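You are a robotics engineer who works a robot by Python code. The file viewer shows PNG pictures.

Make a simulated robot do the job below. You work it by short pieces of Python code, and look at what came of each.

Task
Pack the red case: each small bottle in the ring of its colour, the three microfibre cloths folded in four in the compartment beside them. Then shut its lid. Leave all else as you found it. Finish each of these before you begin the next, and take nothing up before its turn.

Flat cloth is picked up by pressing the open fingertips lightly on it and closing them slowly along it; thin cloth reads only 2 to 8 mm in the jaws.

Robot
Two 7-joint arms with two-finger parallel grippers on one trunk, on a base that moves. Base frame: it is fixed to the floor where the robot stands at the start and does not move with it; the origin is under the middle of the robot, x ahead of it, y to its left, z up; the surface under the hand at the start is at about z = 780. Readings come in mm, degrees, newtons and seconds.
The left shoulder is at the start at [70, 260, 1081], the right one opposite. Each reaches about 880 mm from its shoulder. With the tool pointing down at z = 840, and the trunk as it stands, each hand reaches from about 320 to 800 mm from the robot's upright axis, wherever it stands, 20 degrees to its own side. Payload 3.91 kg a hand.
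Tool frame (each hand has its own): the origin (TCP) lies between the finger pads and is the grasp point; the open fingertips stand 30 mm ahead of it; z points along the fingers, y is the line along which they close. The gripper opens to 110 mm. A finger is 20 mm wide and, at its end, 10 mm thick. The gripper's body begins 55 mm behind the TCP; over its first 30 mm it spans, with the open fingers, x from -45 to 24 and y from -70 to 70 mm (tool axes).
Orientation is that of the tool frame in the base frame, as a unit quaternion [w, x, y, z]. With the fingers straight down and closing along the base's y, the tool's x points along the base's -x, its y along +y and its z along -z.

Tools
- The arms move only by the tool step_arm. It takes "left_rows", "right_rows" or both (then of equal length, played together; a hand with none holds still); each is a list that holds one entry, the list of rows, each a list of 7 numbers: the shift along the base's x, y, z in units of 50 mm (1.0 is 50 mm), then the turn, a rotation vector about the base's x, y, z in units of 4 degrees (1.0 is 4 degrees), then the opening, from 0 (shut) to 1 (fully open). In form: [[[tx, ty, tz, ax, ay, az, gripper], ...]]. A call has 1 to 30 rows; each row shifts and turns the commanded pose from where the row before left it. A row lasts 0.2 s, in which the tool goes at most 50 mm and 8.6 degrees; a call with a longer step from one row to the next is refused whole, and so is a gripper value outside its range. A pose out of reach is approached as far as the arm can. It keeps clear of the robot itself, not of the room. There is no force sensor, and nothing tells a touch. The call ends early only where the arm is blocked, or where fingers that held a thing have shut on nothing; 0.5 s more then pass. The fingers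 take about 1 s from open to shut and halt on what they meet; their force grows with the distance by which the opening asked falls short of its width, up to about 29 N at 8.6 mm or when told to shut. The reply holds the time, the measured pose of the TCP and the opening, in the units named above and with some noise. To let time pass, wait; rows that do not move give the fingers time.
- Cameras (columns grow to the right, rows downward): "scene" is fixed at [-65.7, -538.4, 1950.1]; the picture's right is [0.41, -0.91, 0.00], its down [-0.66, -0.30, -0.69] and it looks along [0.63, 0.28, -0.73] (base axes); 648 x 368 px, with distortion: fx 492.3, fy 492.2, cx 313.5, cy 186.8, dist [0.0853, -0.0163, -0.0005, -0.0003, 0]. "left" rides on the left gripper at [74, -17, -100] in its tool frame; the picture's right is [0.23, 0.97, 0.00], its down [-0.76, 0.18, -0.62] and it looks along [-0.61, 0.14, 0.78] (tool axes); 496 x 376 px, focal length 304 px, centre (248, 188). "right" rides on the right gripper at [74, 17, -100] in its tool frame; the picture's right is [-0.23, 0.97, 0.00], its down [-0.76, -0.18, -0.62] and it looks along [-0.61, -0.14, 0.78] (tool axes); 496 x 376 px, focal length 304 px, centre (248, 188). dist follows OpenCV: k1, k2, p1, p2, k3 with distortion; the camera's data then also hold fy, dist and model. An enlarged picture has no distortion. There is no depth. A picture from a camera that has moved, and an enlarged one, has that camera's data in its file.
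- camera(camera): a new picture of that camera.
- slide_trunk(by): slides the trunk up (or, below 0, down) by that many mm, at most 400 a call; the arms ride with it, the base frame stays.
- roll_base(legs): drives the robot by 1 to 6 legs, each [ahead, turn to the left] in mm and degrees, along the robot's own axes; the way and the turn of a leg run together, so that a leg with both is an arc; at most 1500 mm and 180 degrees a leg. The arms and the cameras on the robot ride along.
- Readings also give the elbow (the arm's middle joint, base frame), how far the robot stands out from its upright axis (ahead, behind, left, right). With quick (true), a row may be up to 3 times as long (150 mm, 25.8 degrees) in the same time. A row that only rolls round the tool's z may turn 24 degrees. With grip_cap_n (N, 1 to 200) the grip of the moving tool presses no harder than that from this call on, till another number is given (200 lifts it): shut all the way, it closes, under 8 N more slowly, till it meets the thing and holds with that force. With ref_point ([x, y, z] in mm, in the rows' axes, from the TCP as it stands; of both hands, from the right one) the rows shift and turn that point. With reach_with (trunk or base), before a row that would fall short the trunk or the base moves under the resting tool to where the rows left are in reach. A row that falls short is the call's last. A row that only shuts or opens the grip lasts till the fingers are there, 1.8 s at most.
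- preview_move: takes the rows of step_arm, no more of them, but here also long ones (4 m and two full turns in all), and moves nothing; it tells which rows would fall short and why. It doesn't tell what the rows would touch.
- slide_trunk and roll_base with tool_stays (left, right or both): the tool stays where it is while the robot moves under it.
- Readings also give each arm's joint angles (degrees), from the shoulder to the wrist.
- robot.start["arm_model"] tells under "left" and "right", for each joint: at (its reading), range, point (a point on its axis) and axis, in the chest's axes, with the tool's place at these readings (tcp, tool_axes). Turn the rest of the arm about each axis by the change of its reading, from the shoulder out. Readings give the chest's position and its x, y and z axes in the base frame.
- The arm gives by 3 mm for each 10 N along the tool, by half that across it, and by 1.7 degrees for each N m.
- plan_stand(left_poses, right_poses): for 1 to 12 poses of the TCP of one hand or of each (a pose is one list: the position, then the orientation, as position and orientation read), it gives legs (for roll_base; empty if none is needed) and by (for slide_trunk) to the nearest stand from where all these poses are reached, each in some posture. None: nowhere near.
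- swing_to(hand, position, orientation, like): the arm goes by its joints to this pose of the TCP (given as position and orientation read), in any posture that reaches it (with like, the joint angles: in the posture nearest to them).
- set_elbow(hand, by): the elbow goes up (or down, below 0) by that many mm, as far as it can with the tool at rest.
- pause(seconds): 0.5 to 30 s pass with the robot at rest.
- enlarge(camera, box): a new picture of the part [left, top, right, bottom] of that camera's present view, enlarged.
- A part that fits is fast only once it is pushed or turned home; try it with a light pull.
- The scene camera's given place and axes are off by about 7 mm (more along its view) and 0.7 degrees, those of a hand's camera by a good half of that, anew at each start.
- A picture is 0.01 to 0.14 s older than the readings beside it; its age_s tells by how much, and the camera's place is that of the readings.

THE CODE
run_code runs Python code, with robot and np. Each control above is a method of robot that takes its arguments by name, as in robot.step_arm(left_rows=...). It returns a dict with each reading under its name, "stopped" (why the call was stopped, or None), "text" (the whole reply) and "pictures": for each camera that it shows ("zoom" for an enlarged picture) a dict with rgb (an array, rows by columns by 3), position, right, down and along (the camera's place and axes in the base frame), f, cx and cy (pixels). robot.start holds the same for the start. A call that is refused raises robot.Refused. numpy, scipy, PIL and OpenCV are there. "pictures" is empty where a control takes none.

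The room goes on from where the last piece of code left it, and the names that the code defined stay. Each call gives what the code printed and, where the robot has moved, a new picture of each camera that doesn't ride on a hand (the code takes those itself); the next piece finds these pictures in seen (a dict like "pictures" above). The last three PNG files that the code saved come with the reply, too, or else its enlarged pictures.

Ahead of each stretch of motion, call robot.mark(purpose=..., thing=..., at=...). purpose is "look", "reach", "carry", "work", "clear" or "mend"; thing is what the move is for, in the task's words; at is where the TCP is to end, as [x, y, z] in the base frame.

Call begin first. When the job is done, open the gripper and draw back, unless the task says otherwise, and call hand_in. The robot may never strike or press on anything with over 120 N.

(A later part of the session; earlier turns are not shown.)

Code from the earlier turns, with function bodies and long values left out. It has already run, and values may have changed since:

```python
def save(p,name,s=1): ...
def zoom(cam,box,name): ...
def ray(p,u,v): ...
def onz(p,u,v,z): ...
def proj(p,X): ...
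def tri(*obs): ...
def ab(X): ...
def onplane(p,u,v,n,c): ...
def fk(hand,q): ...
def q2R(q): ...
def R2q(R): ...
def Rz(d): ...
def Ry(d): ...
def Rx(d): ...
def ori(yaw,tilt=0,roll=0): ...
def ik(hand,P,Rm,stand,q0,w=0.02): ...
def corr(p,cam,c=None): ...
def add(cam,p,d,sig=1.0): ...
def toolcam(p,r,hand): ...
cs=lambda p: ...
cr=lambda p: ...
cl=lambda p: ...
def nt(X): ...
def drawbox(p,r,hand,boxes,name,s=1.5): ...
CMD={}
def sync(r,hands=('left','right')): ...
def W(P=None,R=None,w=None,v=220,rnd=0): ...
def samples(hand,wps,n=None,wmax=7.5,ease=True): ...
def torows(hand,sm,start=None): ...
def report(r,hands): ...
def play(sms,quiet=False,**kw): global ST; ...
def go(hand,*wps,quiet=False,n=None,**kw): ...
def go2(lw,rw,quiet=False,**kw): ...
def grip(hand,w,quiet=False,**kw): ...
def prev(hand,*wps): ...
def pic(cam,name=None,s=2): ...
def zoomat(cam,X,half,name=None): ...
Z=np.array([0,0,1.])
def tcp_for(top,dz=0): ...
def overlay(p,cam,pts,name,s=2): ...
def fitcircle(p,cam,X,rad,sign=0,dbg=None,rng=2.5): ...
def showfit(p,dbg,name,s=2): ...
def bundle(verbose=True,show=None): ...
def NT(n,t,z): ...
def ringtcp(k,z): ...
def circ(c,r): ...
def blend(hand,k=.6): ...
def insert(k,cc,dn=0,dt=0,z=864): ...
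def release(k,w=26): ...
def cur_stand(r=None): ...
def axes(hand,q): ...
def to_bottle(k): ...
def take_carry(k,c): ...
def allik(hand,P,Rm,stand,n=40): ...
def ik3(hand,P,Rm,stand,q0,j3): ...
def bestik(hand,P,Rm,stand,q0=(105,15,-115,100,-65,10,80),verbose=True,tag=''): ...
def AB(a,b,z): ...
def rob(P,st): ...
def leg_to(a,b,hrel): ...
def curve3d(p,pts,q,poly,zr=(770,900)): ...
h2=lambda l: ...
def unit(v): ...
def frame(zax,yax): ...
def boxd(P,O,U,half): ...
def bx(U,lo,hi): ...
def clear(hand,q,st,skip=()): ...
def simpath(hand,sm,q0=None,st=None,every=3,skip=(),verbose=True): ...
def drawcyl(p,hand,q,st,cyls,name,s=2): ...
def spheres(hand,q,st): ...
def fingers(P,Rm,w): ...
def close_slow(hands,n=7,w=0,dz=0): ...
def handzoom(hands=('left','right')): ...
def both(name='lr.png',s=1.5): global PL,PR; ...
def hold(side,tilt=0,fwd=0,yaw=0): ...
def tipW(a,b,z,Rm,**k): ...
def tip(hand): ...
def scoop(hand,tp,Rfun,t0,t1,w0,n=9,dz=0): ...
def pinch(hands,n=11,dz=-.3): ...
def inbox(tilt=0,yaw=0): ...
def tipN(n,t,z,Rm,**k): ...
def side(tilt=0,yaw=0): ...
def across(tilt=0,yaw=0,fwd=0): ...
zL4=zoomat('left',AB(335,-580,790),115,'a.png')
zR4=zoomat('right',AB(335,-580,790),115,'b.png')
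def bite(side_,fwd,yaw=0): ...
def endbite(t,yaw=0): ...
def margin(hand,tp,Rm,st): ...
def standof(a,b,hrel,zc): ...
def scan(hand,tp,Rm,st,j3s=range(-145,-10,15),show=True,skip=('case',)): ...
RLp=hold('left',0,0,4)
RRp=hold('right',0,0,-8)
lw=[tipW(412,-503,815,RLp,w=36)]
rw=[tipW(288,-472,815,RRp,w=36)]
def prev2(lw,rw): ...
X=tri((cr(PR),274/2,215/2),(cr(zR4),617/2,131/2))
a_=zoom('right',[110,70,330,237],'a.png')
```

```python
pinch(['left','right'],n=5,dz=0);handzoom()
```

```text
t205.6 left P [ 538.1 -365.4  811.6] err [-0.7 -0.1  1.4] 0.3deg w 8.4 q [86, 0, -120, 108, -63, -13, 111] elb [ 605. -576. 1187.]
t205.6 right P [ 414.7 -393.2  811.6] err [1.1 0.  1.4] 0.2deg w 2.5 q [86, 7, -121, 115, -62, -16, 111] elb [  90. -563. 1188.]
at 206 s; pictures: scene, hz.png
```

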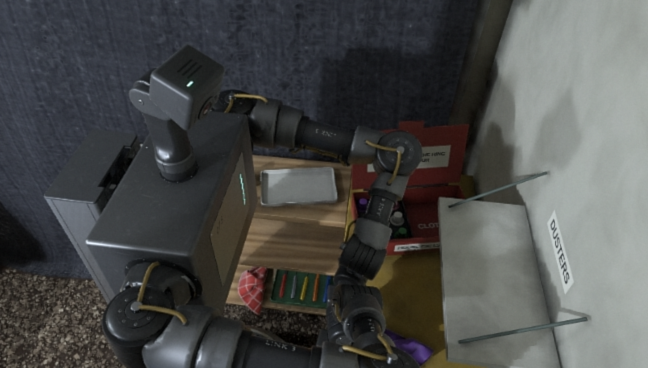

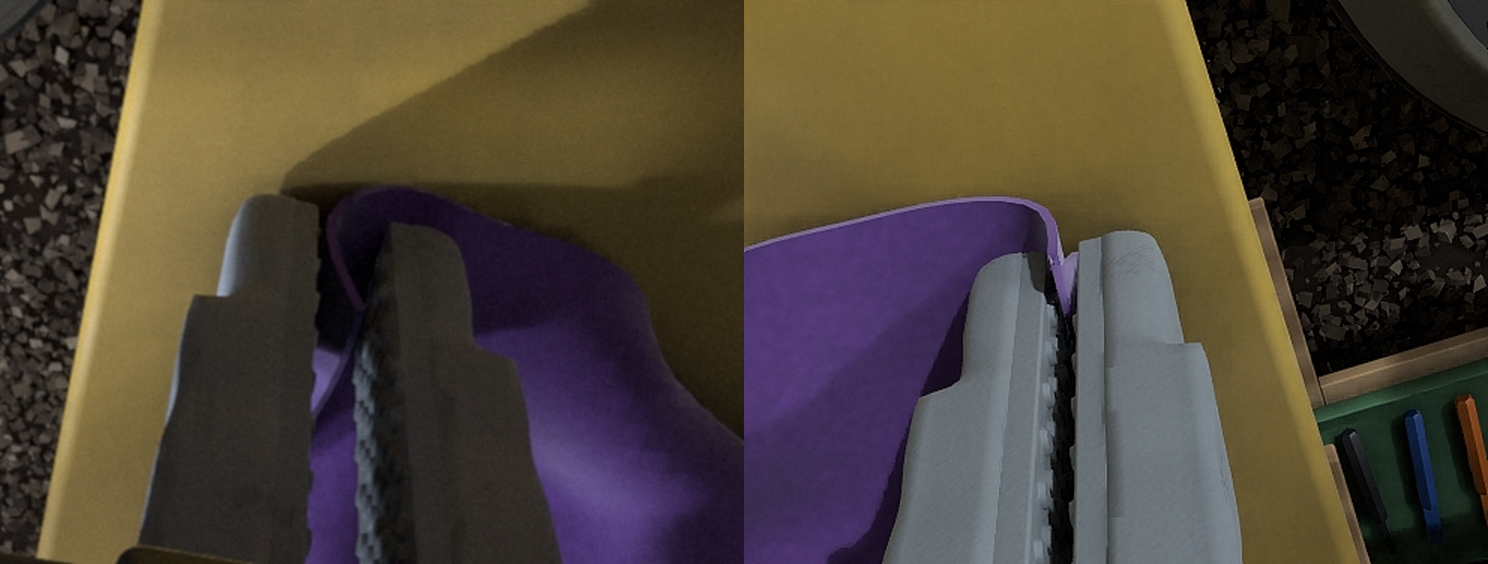

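```python
go('left',tipW(412,-504,786,RLp,v=10),n=3)
handzoom(('left',))
```

```text
t206.7 left P [ 538.2 -365.2  814.7] err [-0.6  0.1 -0.3] 0.3deg w 1.9 q [86, 0, -119, 108, -63, -12, 112] elb [ 605. -576. 1189.]
at 207 s; pictures: scene, hz.png
```

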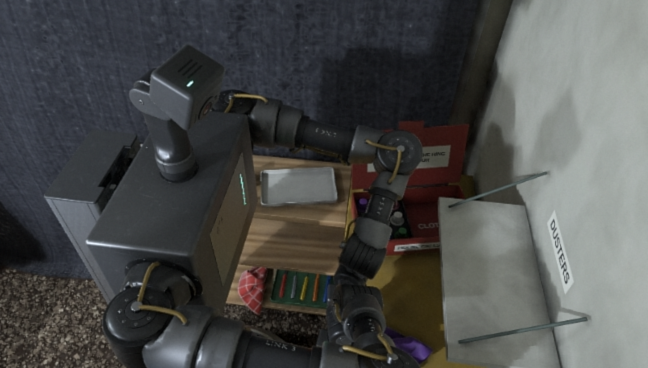

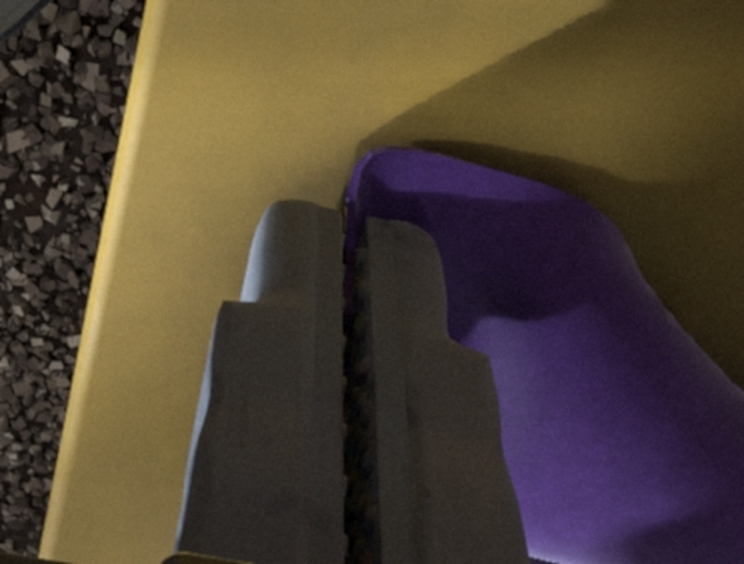

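```python
robot.mark(purpose='work',thing='purple microfibre cloth',at=AB(372,-575,1020).tolist())
RLh=hold('left');RRh=hold('right')
lw=[tipW(405,-510,850,RLh,v=100,rnd=30),tipW(372,-570,990,RLh,v=110)];rw=[tipW(245,-508,850,RRh,v=100,rnd=30),tipW(162,-570,990,RRh,v=110)]
simpath('left',samples('left',lw));simpath('right',samples('right',rw));go2(lw,rw);both()
```

```text
left rows 12 end q [ 109.    0. -105.  104.  -71.   15.  105.] elb [ 602. -559. 1348.] err 0.0 [(50, 'wallshelf', 'housing', 11), (61, 'rod1', 'elbow', 1), (96, 'table', 'housing', 0), (122, 'rod2', 'housing', 11)]
right rows 13 end q [ 115.   30. -115.  122.  -69.   12.   88.] elb [ -52. -498. 1361.] err 0.0 [(50, 'wallshelf', 'housing', 12), (61, 'rod2', 'housing', 12), (91, 'table', 'housing', 0), (238, 'wall', 'housing', 12)]
t209.8 left P [ 519.3 -440.  1019.5] err [-0.  -0.   0.5] 0.1deg w 1.9 q [110, 0, -105, 104, -71, 16, 105] elb [ 601. -559. 1349.]
t209.8 right P [ 318.4 -499.5 1020. ] err [0.3 0.5 1. ] 0.4deg w 2.5 q [115, 30, -115, 122, -68, 12, 88] elb [ -52. -498. 1363.]
at 210 s; pictures: scene, lr.png
```

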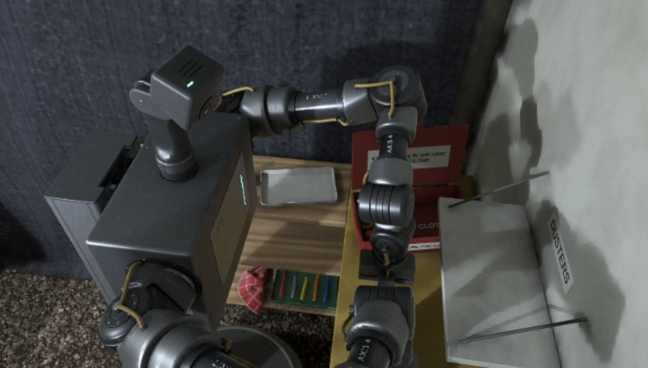

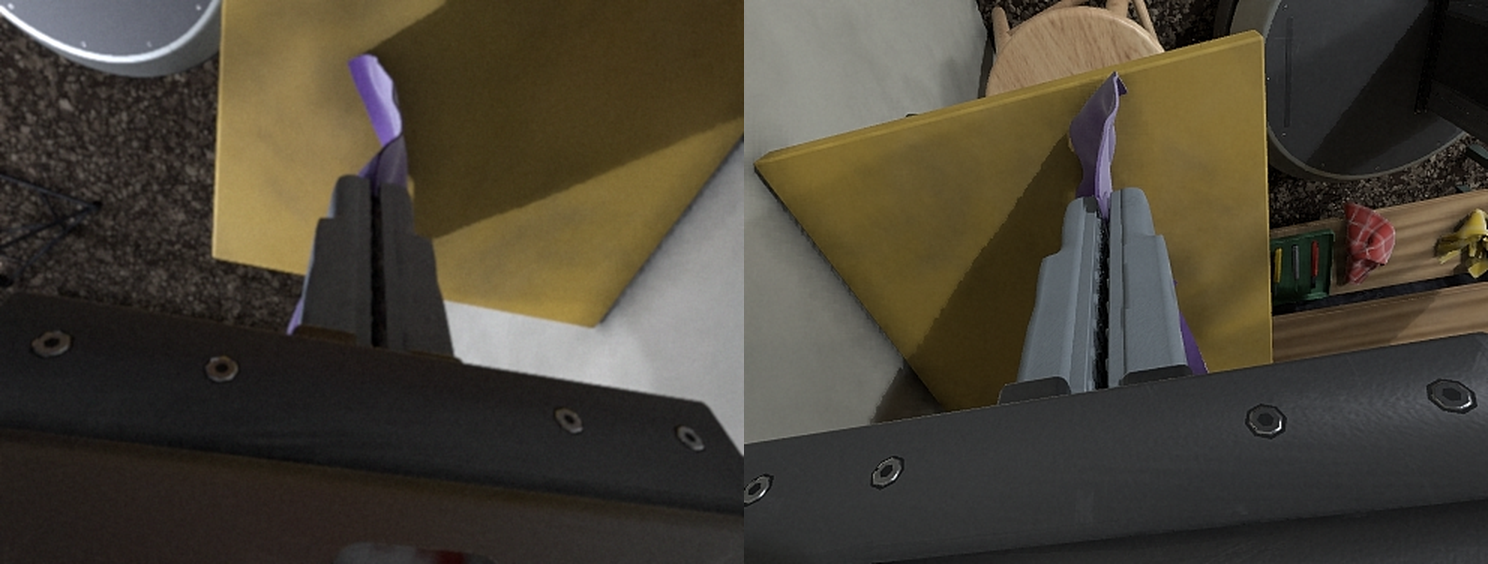

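```python
zR3=zoom('right',[180,30,310,150],'b.png');save(zR3,'b.png',2)
zL3=zoom('left',[185,20,315,140],'a.png');save(zL3,'a.png',2)
print('R',[ab(onz(cr(PR),(u-744)/1.5,v/1.5,785)) for u,v in [(1115,72),(1126,92),(1072,125),(1072,150)]],'L',[ab(onz(cl(PL),u/1.5,v/1.5,785)) for u,v in [(349,60),(375,56),(400,110)]])
```

```text
R [array([ 171.2, -570.5,  785. ]), array([ 185.7, -566.1,  785. ]), array([ 199.1, -609.5,  785. ]), array([ 217.3, -615. ,  785. ])] L [array([ 368. , -558.3,  785. ]), array([ 374.7, -575. ,  785. ]), array([ 344. , -601.4,  785. ])]
at 210 s; pictures: b.png, a.png
```

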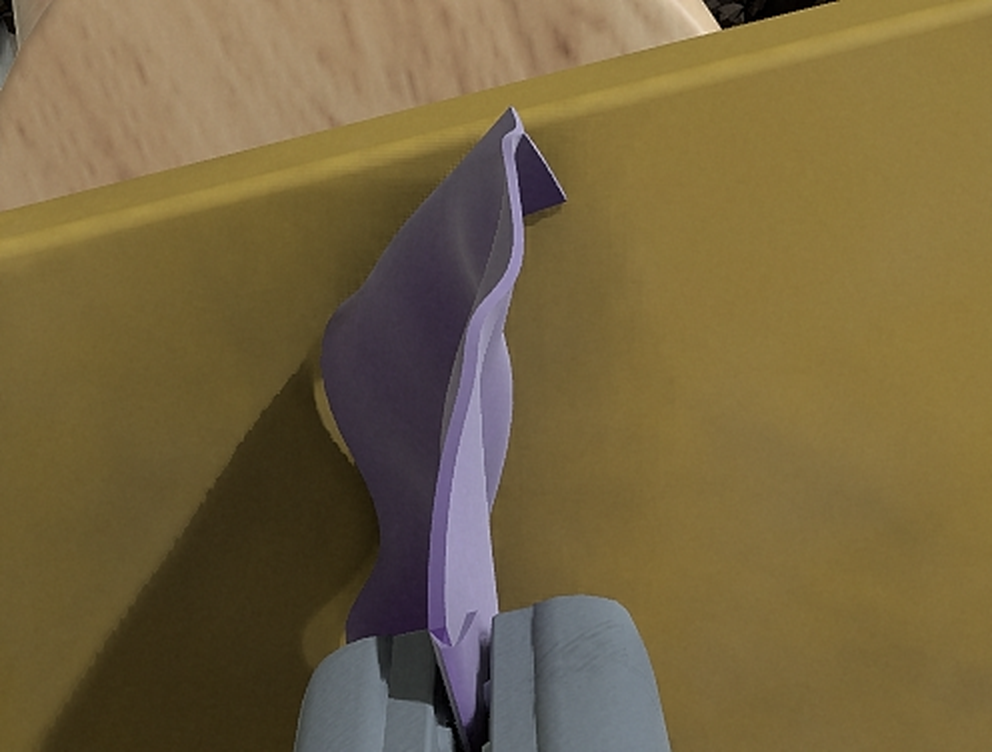

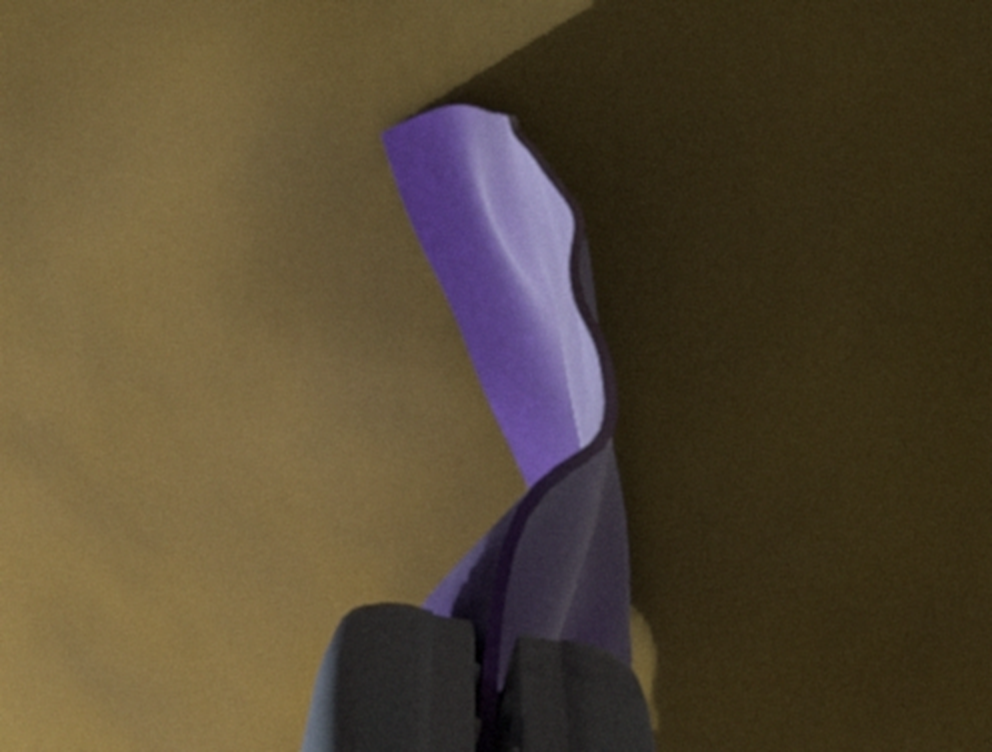

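```python
go2([tipW(373,-565,1025,RLh,v=80)],[tipW(160,-565,1025,RRh,v=80)]);both()
zR3=zoom('right',[180,10,320,150],'b.png');save(zR3,'b.png',2)
zL3=zoom('left',[175,0,315,140],'a.png');save(zL3,'a.png',2)
```

```text
t211.6 left P [ 518.3 -435.2 1053.7] err [-0.6 -0.3 -0.3] 0.2deg w 1.9 q [116, 0, -106, 105, -68, 21, 107] elb [ 603. -544. 1387.]
t211.6 right P [ 315.6 -495.6 1055.1] err [0.9 0.1 1.1] 0.3deg w 2.5 q [119, 31, -113, 123, -70, 17, 89] elb [ -55. -485. 1386.]
at 213 s; pictures: scene, lr.png, b.png, a.png
```

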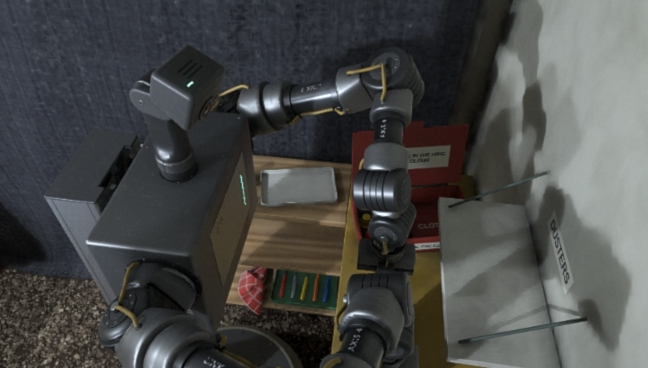

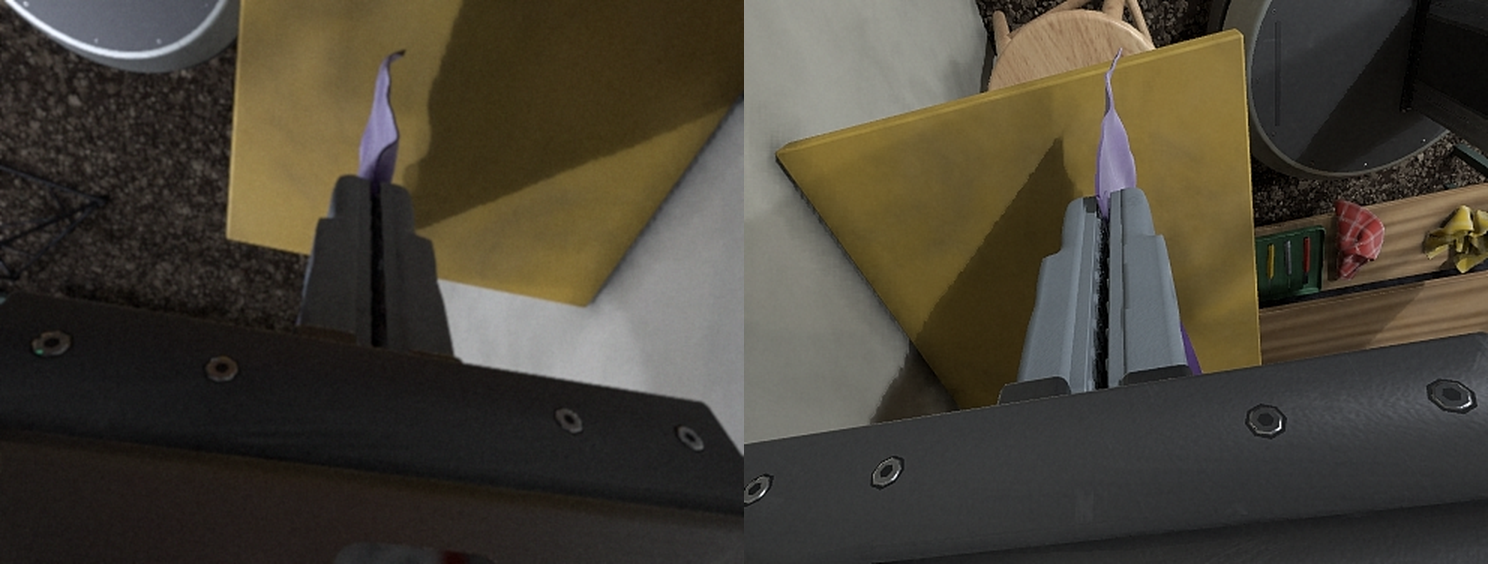

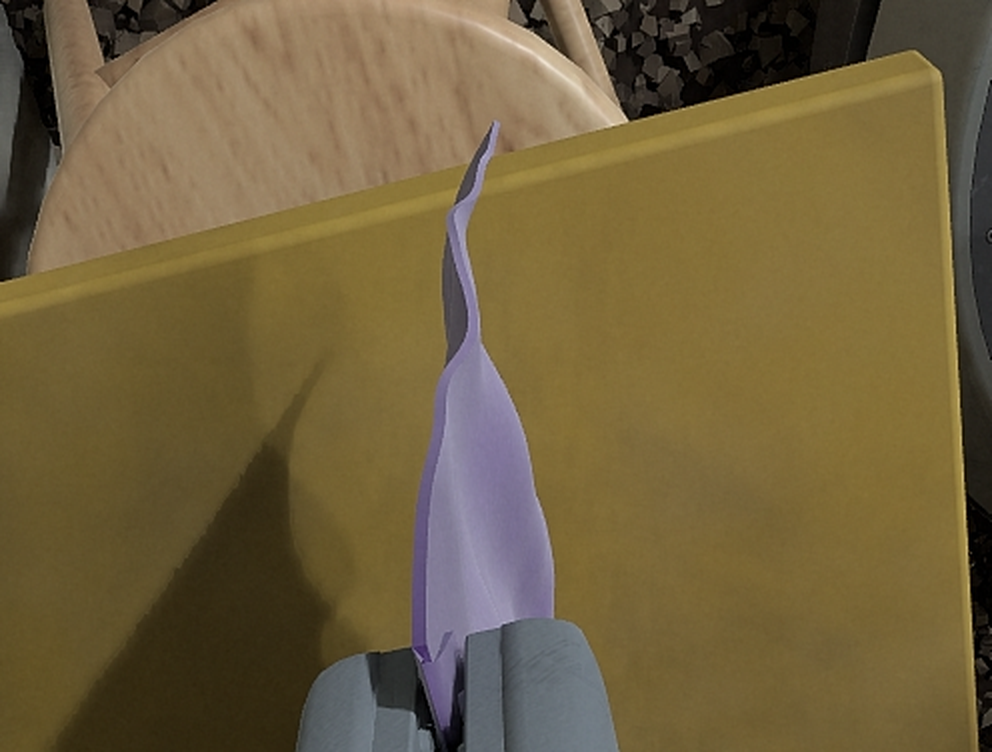

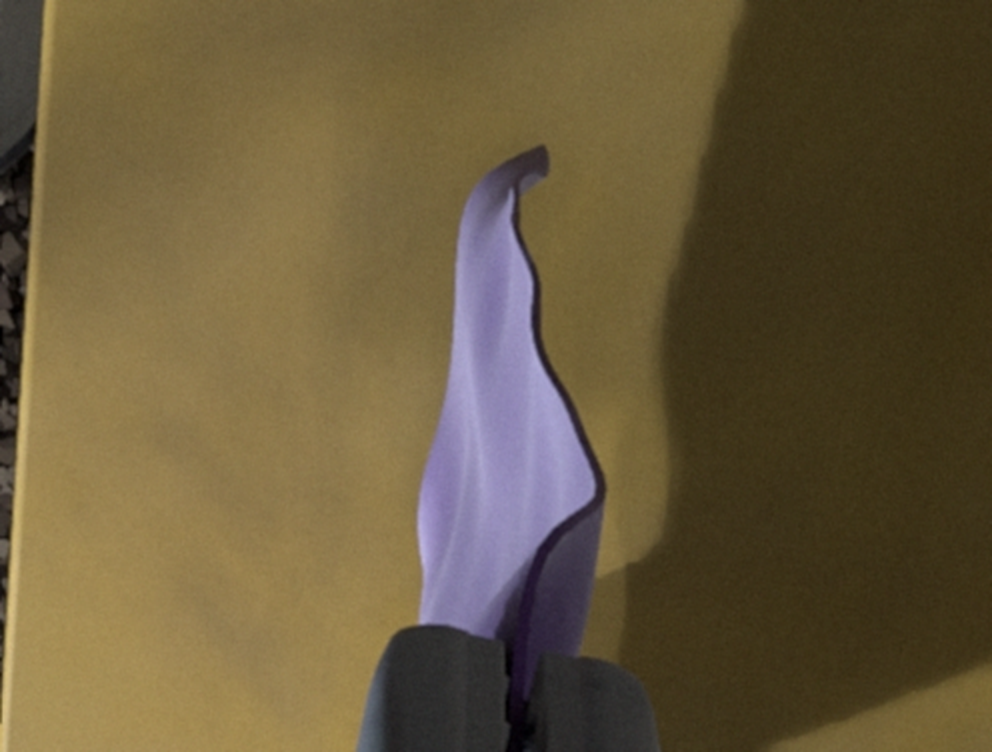

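```python
def lay(aL,aR,b0=-603,ztouch=1003,bend=-487):
    mk=lambda a,Rm:[tipW(a,b0,ztouch+8,Rm,v=90,rnd=8),tipW(a,b0+8,ztouch-6,Rm,v=50,rnd=6),tipW(a,b0+38,ztouch-20,Rm,v=70,rnd=15),tipW(a,bend,888,Rm,v=100)]
    lw=mk(aL,CMD['left'][1]);rw=mk(aR,CMD['right'][1])
    simpath('left',samples('left',lw));simpath('right',samples('right',rw));go2(lw,rw)
lay(373,160);both()
```

```text
left rows 14 end q [ 101.   -6. -113.  116.  -64.   -1.  121.] elb [ 567. -569. 1288.] err 0.0 [(20, 'wallshelf', 'housing', 2), (68, 'rod1', 'elbow', 13), (110, 'rod2', 'housing', 2), (189, 'table', 'housing', 13)]
right rows 14 end q [ 102.   29. -120.  135.  -65.  -10.  100.] elb [ -48. -523. 1285.] err 0.0 [(20, 'wallshelf', 'housing', 2), (31, 'rod2', 'housing', 2), (189, 'table', 'housing', 13), (208, 'wall', 'housing', 2)]
t216.1 left P [ 495.4 -359.7  916.6] err [-1.2  0.4 -0.4] 0.3deg w 1.9 q [100, -6, -113, 116, -64, -1, 121] elb [ 566. -568. 1286.]
t216.1 right P [ 293.  -420.8  918. ] err [0.5 0.2 1. ] 0.4deg w 2.5 q [102, 28, -121, 135, -65, -9, 101] elb [ -45. -523. 1287.]
at 216 s; pictures: scene, lr.png
```

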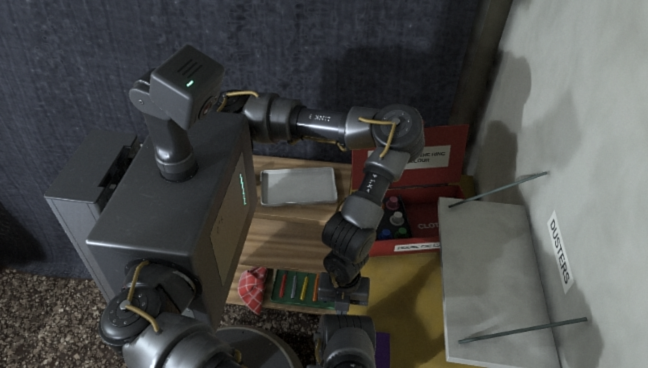

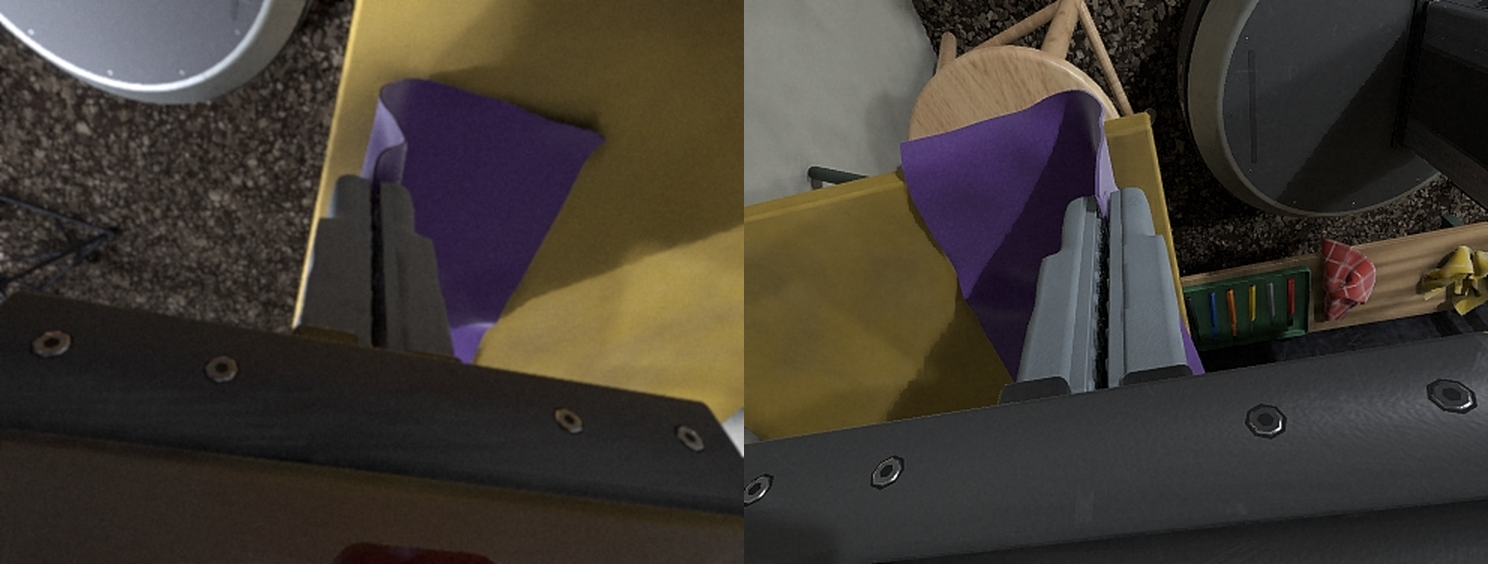

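```python
print('L corner',ab(onz(cl(PL),605/1.5,137/1.5,783)),'side',[ab(onz(cl(PL),u/1.5,v/1.5,782.5)) for u,v in [(520,107),(440,83)]],'hem',[ab(onz(cl(PL),u/1.5,v/1.5,783)) for u,v in [(560,212),(510,295)]])
for z in (775,782): print(z,'R corner',ab(onz(cr(PR),(901-744)/1.5,143/1.5,z)),'side',[ab(onz(cr(PR),(u-744)/1.5,v/1.5,z)) for u,v in [(960,130),(1020,111)]])
print('hem',[ab(onz(cr(PR),(u-744)/1.5,v/1.5,783)) for u,v in [(912,200),(955,265),(1005,370)]],'table end',ab(onz(cr(PR),(1140-744)/1.5,114/1.5,781)),ab(onz(cr(PR),(800-744)/1.5,195/1.5,781)))
handzoom()
```

```text
L corner [ 385.8 -613.   783. ] side [array([ 389.4, -562.5,  782.5]), array([ 390.7, -519. ,  782.5])] hem [array([ 338.9, -611.7,  783. ]), array([ 272.4, -609.9,  783. ])]
775 R corner [ 153.  -602.2  775. ] side [array([ 154. , -568.2,  775. ]), array([ 152.1, -533.8,  775. ])]
782 R corner [ 151.1 -598.3  782. ] side [array([ 152.1, -565.3,  782. ]), array([ 150.2, -531.9,  782. ])]
hem [array([ 182.3, -608.8,  783. ]), array([ 230. , -605.5,  783. ]), array([ 330.4, -612.8,  783. ])] table end [ 166.2 -473.7  781. ] [ 165.3 -669.9  781. ]
at 216 s; pictures: hz.png
```

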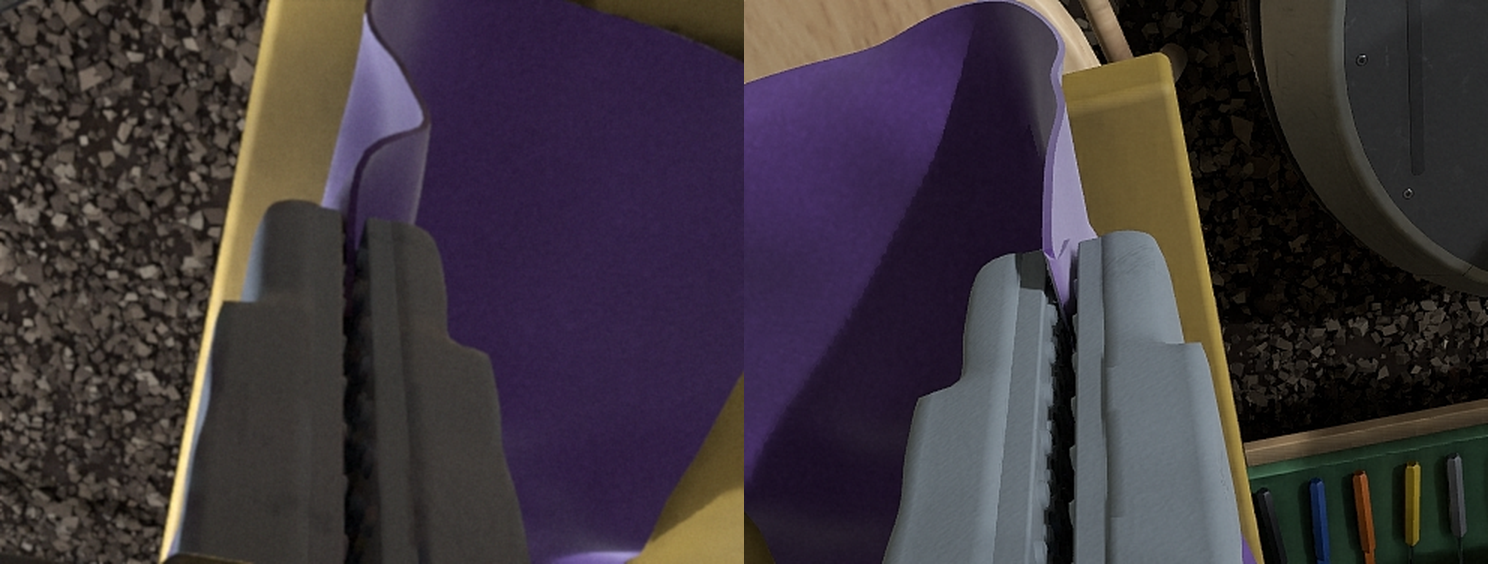

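```python
def fold1(tl,tr,yaw=0):
    RL2=hold('left',0,0,yaw);RR2=hold('right',0,0,yaw);l0=tip('left');r0=tip('right')
    mid=lambda p0,p1:((p0[0]+p1[0])/2,p0[1]+.6*(p1[1]-p0[1]),p0[2]+.36*(p1[2]-p0[2]))
    lw=[tipW(*mid(l0,tl),RL2,v=100,rnd=40),tipW(*tl,RL2,v=80)];rw=[tipW(*mid(r0,tr),RR2,v=100,rnd=40),tipW(*tr,RR2,v=80)]
    simpath('left',samples('left',lw));simpath('right',samples('right',rw));go2(lw,rw)
def letgo(thing,w=34):
    robot.mark(purpose='clear',thing=thing,at=(CMD['left'][0]+Z*55).tolist())
    play({h:[(CMD[h][0],CMD[h][1],w/110)] for h in ('left','right')},quiet=True)
    go2([W(CMD['left'][0]+Z*55,w=45,v=130)],[W(CMD['right'][0]+Z*55,w=45,v=130)])
fold1((375,-591,791),(163,-578,791),-2);handzoom();letgo('purple microfibre cloth');both()
```

```text
left rows 10 end q [  90.   -5. -124.   88.  -56.    1.   93.] elb [ 571. -573. 1215.] err 0.0 [(37, 'wallshelf', 'J5', 9), (59, 'rod1', 'elbow', 5), (92, 'table', 'housing', 9)]
right rows 9 end q [  90.   26. -124.  107.  -57.   -9.   79.] elb [ -28. -536. 1215.] err 0.0 [(43, 'wallshelf', 'J5', 8), (60, 'rod2', 'J5', 8), (92, 'table', 'housing', 8)]
t218.7 left P [ 527.8 -459.5  820. ] err [-0.4 -0.3  0. ] 0.5deg w 1.9 q [90, -5, -123, 87, -57, 2, 93] elb [ 570. -573. 1214.]
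t218.7 right P [ 321.4 -506.9  820.8] err [0.1 0.4 0.8] 0.1deg w 2.5 q [90, 26, -123, 107, -58, -10, 79] elb [ -28. -535. 1214.]
t221.2 left P [ 528.  -459.4  875.2] err [-0.2 -0.2  0.2] 0.4deg w 45.8 q [96, -4, -120, 93, -59, 5, 96] elb [ 578. -574. 1258.]
t221.2 right P [ 321.5 -507.1  875.3] err [0.2 0.2 0.3] 0.0deg w 43.5 q [97, 27, -122, 112, -61, -5, 83] elb [ -35. -532. 1257.]
at 221 s; pictures: scene, hz.png, lr.png
```

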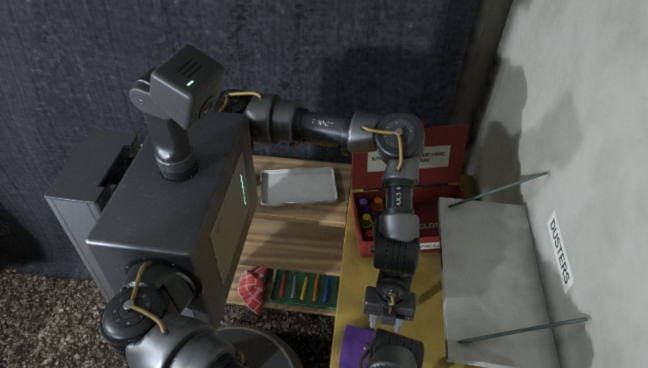

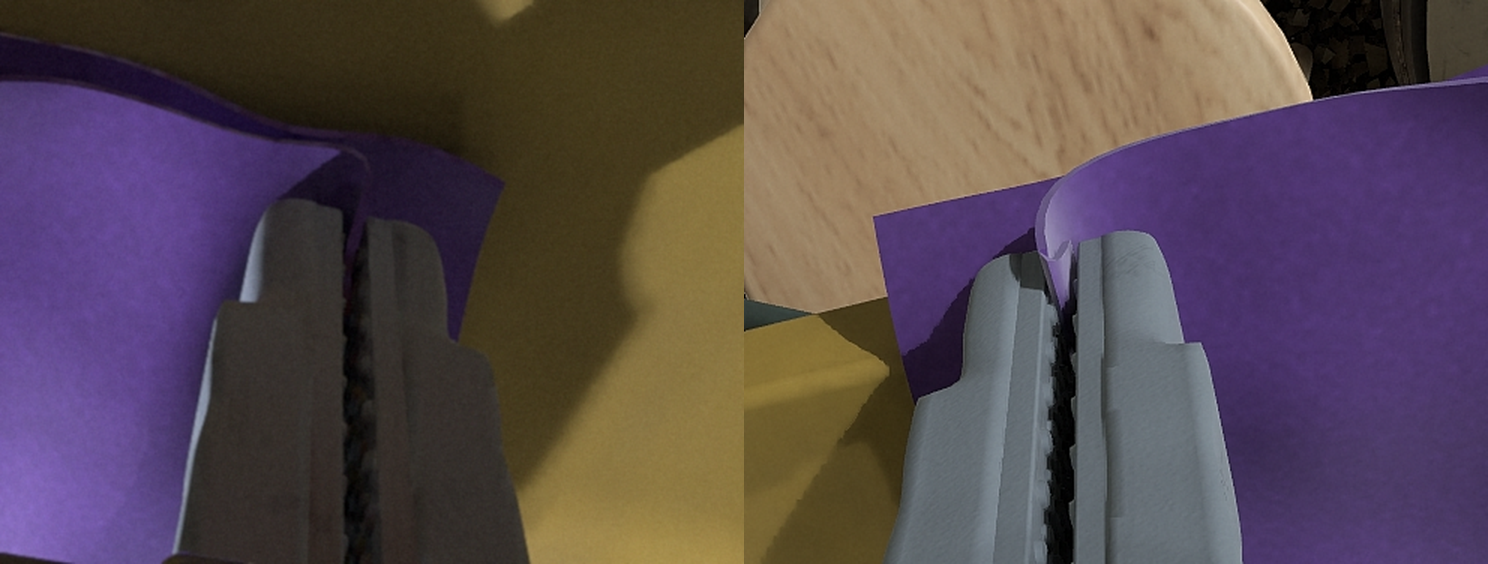

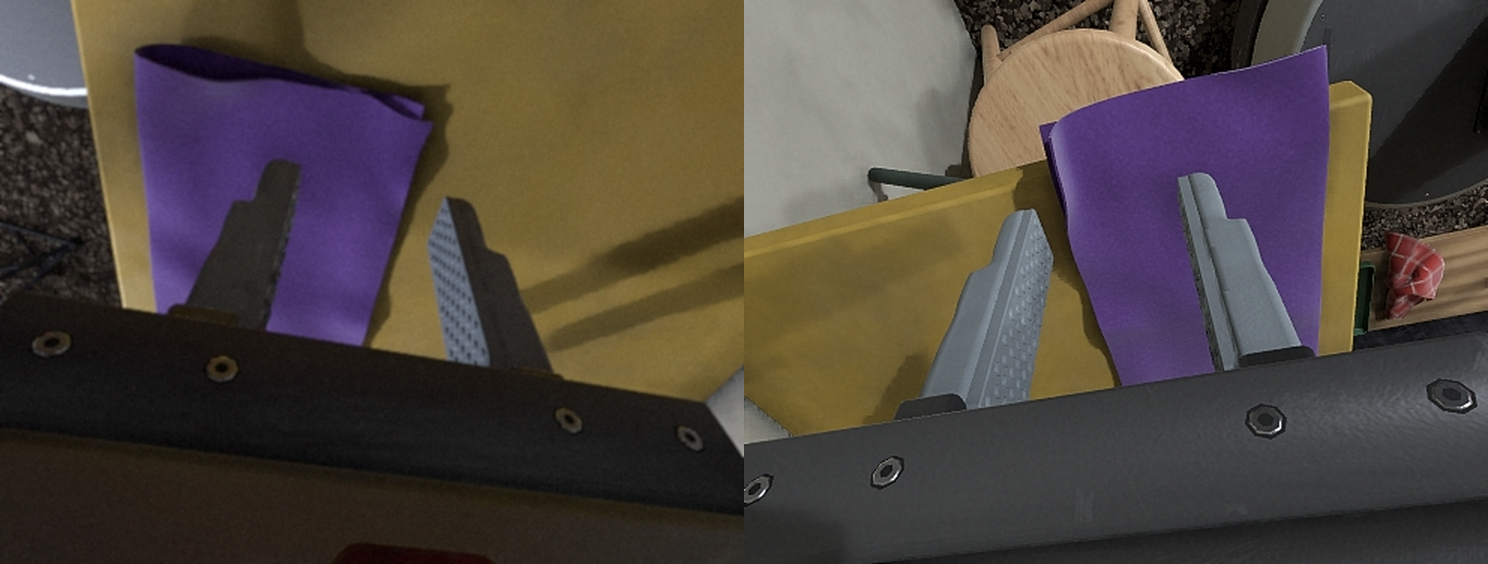

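```python
print('L end bottom',[ab(onz(cl(PL),u/1.5,v/1.5,783)) for u,v in [(424,104),(330,78),(230,57),(165,44)]],'top',[ab(onz(cl(PL),u/1.5,v/1.5,z)) for u,v,z in [(432,123,788),(330,85,786),(240,80,790),(136,54,790)]])
print('R end',[ab(onz(cr(PR),(u-744)/1.5,v/1.5,z)) for u,v,z in [(1039,126,779),(1180,79,781),(1326,45,785)]])
Ra=across(0,-2)
lw=[tipW(530,-530,930,hold('left',0),w=55)];rw=[tipW(260,-555,855,across(0,-40),w=50,rnd=40),tipW(368,-553,818,Ra,w=50)]
simpath('left',samples('left',lw));simpath('right',samples('right',rw));prev2(lw,rw)
robot.mark(purpose='reach',thing='purple microfibre cloth',at=AB(368,-553,811).tolist())
go2(lw,rw);blend('right');blend('left');both()
overlay(PR,'right',fingers(AB(368,-553,783)-29*Ra[:,2],Ra,50),'b.png')
```

```text
L end bottom [array([ 392.5, -612.2,  783. ]), array([ 394.7, -572. ,  783. ]), array([ 394.5, -532.2,  783. ]), array([ 394.1, -507.4,  783. ])] top [array([ 387.1, -616.7,  788. ]), array([ 392.9, -572.5,  786. ]), array([ 388.7, -537.8,  790. ]), array([ 390.2, -498.9,  790. ])]
R end [array([ 149.6, -606.2,  779. ]), array([ 146.3, -545.1,  781. ]), array([ 147.7, -491. ,  785. ])]
left rows 6 end q [ 109.   20. -119.  129.  -62.    1.  106.] elb [ 736. -554. 1336.] err 0.0 [(55, 'wallshelf', 'J5', 0), (63, 'rod1', 'elbow', 0), (149, 'rod2', 'J5', 0), (163, 'case', 'cam', 2)]
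right rows 13 end q [  95.   -6. -124.   99.  -56.   -0.   14.] elb [ 174. -563. 1246.] err 0.0 [(52, 'wallshelf', 'J5', 0), (59, 'rod2', 'J5', 1), (119, 'table', 'housing', 12)]
every row is in reach
t224.3 left P [ 658.7 -356.9  958.9] err [-0.6 -0.4 -0.1] 0.3deg w 54.8 q [109, 20, -118, 128, -63, 1, 106] elb [ 737. -553. 1332.]
t224.3 right P [ 510.6 -425.3  847.2] err [-0.  -0.5  0.2] 0.2deg w 49.5 q [95, -6, -123, 99, -56, 0, 14] elb [ 172. -563. 1245.]
at 224 s; pictures: scene, lr.png, b.png
```

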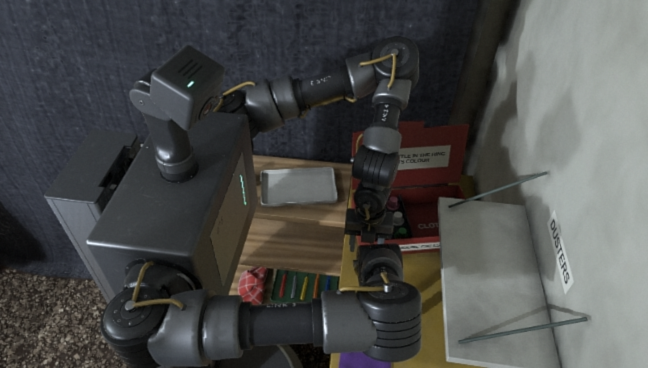

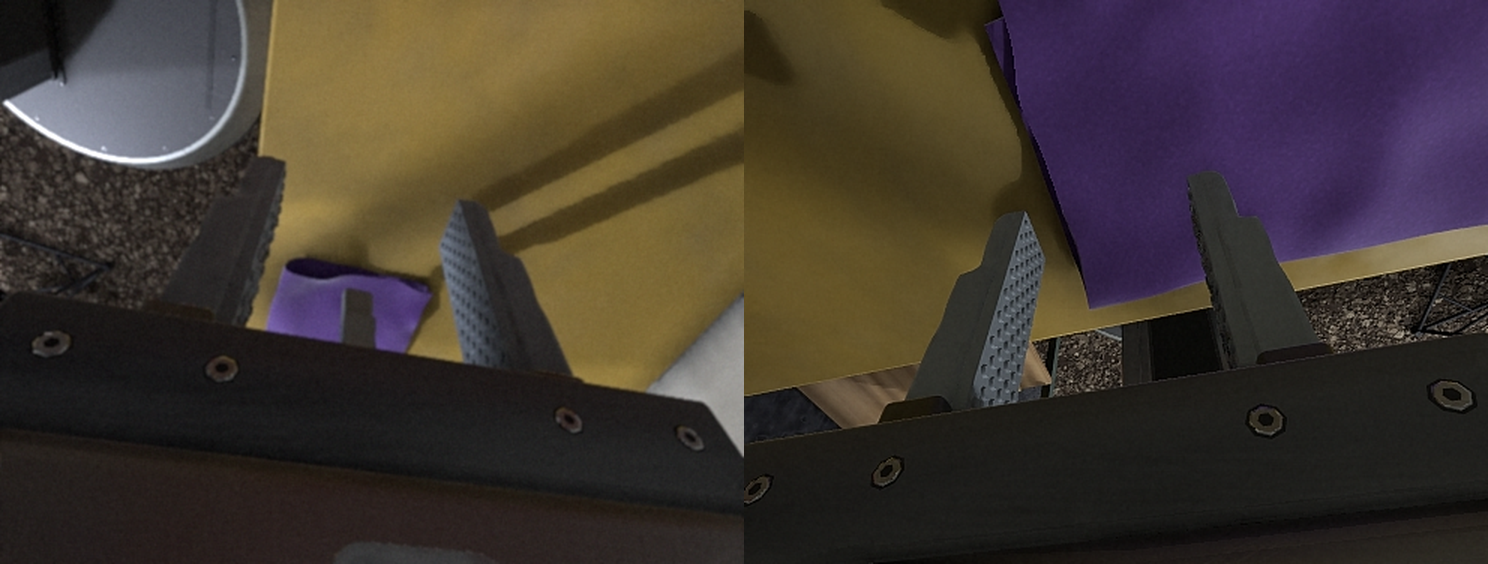

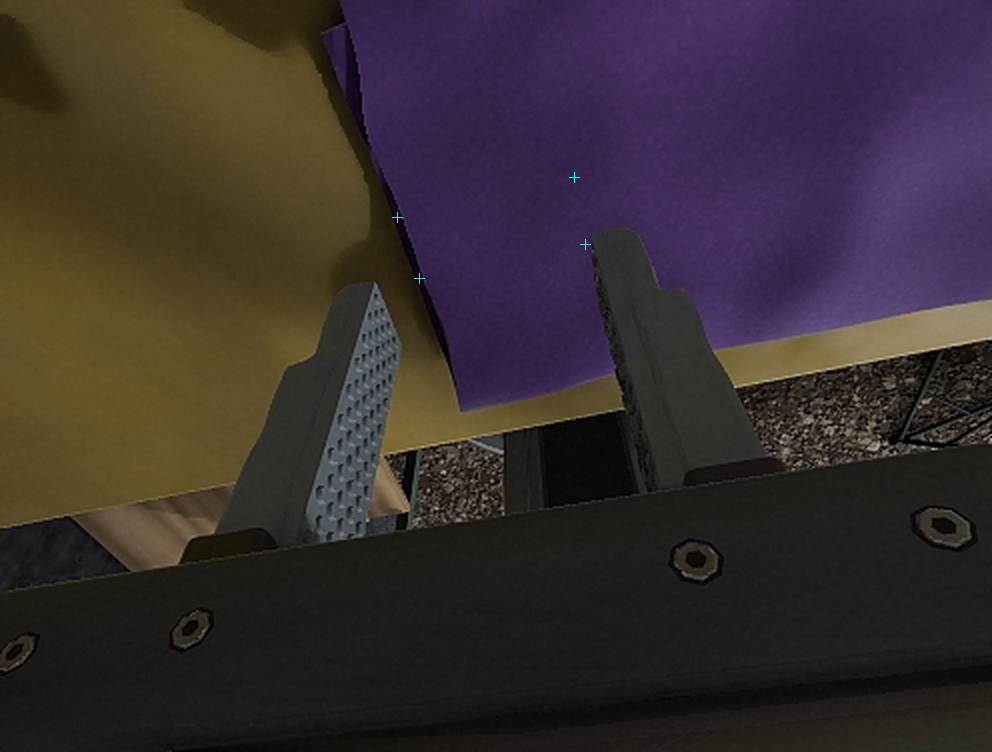

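```python
go('right',tipW(375,-553,792,Ra,w=44,v=70),tipW(375,-553,781.6,Ra,v=40))
pinch(['right'],n=5,dz=0)
both();a_=zoom('right',[170,75,310,180],'a.png');save(a_,'a.png',2)
b_=zoom('left',[170,140,310,245],'b.png');save(b_,'b.png',2)
```

```text
t226.0 right P [ 517.4 -422.4  812.1] err [0.  0.4 1.5] 0.2deg w 43.6 q [89, -6, -123, 94, -58, -3, 10] elb [ 178. -561. 1206.]
t229.1 right P [ 518.  -422.5  812. ] err [0.6 0.3 1.4] 0.3deg w 9.6 q [89, -6, -123, 94, -58, -3, 10] elb [ 180. -561. 1206.]
at 229 s; pictures: scene, lr.png, a.png, b.png
```

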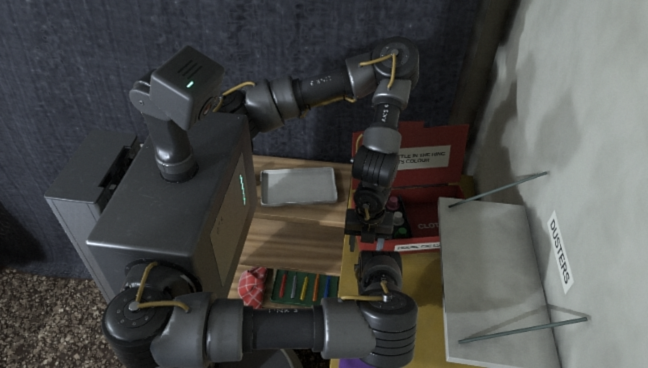

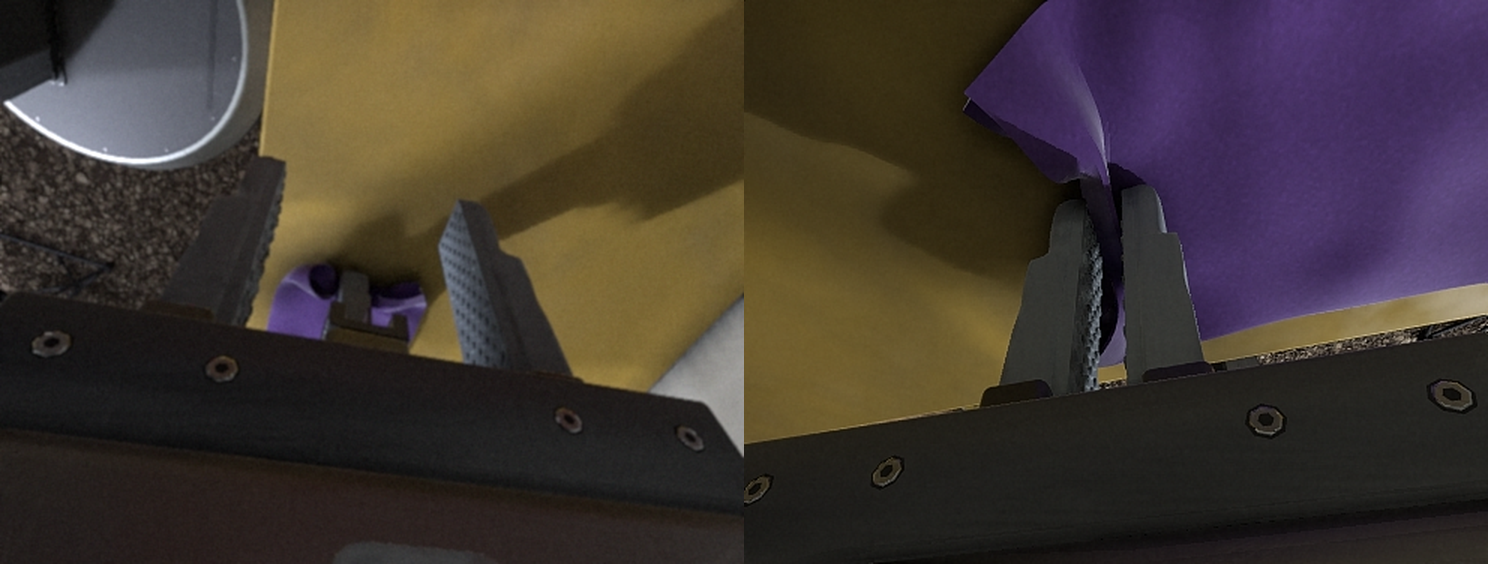

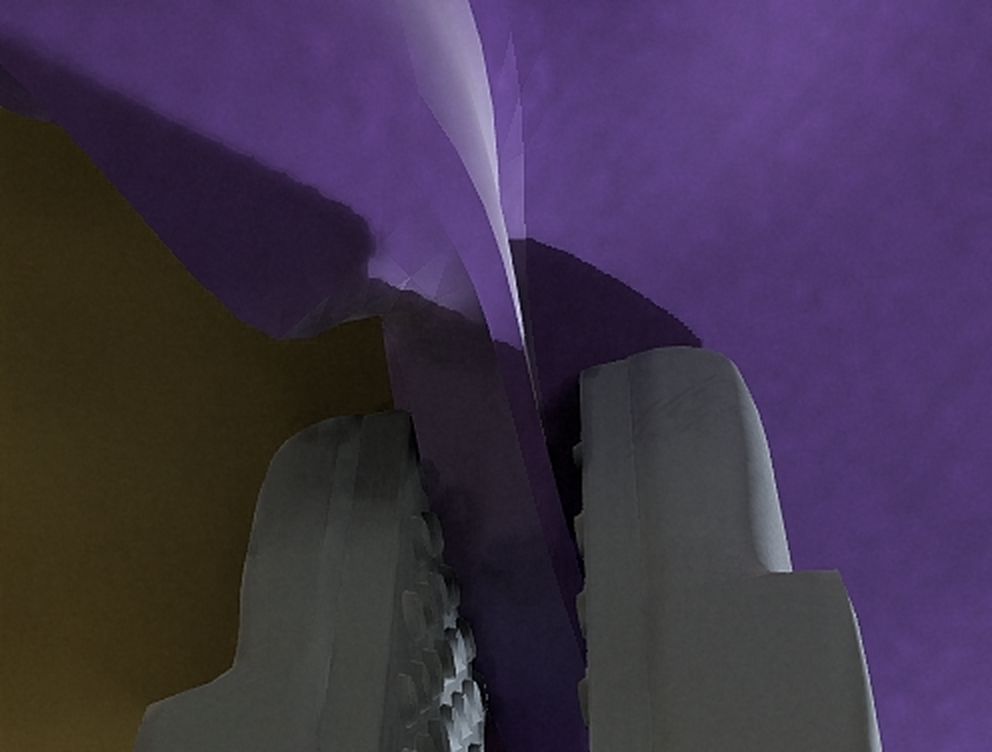

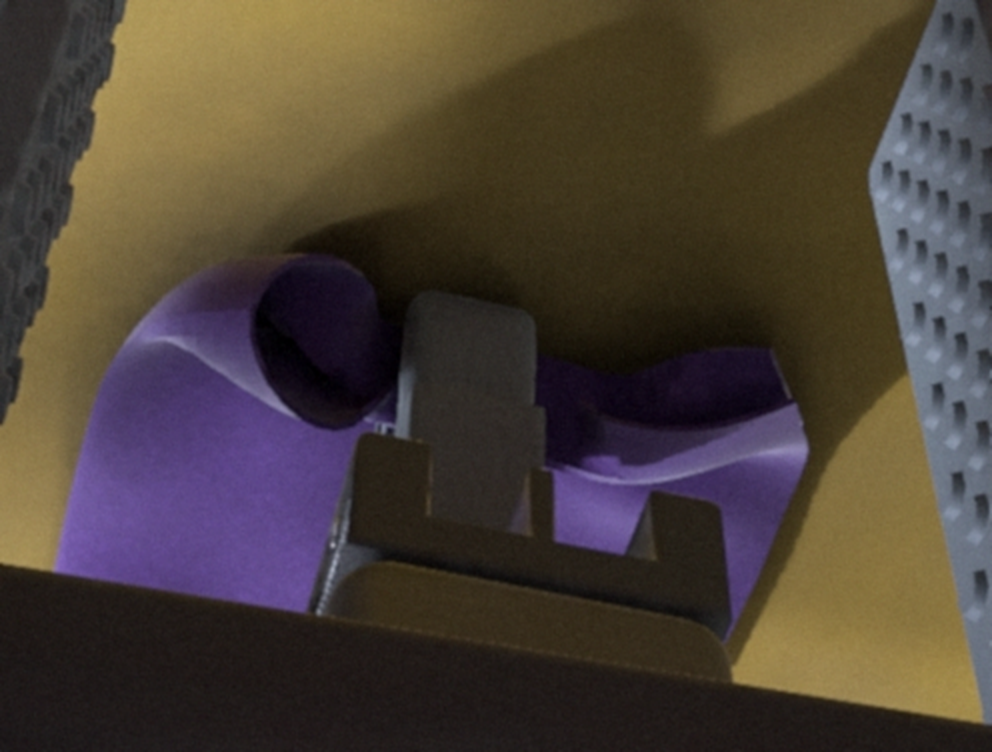

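```python
robot.mark(purpose='work',thing='purple microfibre cloth',at=AB(195,-548,826).tolist())
go('right',tipW(370,-553,795,Ra,v=40,rnd=8),tipW(345,-552,828,Ra,v=80))
both();b_=zoom('left',[170,140,310,245],'b.png');save(b_,'b.png',2)
```

```text
t230.7 right P [ 488.5 -429.4  857.4] err [0.2 1.  0.4] 0.3deg w 9.0 q [94, -1, -120, 103, -60, -2, 13] elb [ 144. -566. 1243.]
at 231 s; pictures: scene, lr.png, b.png
```

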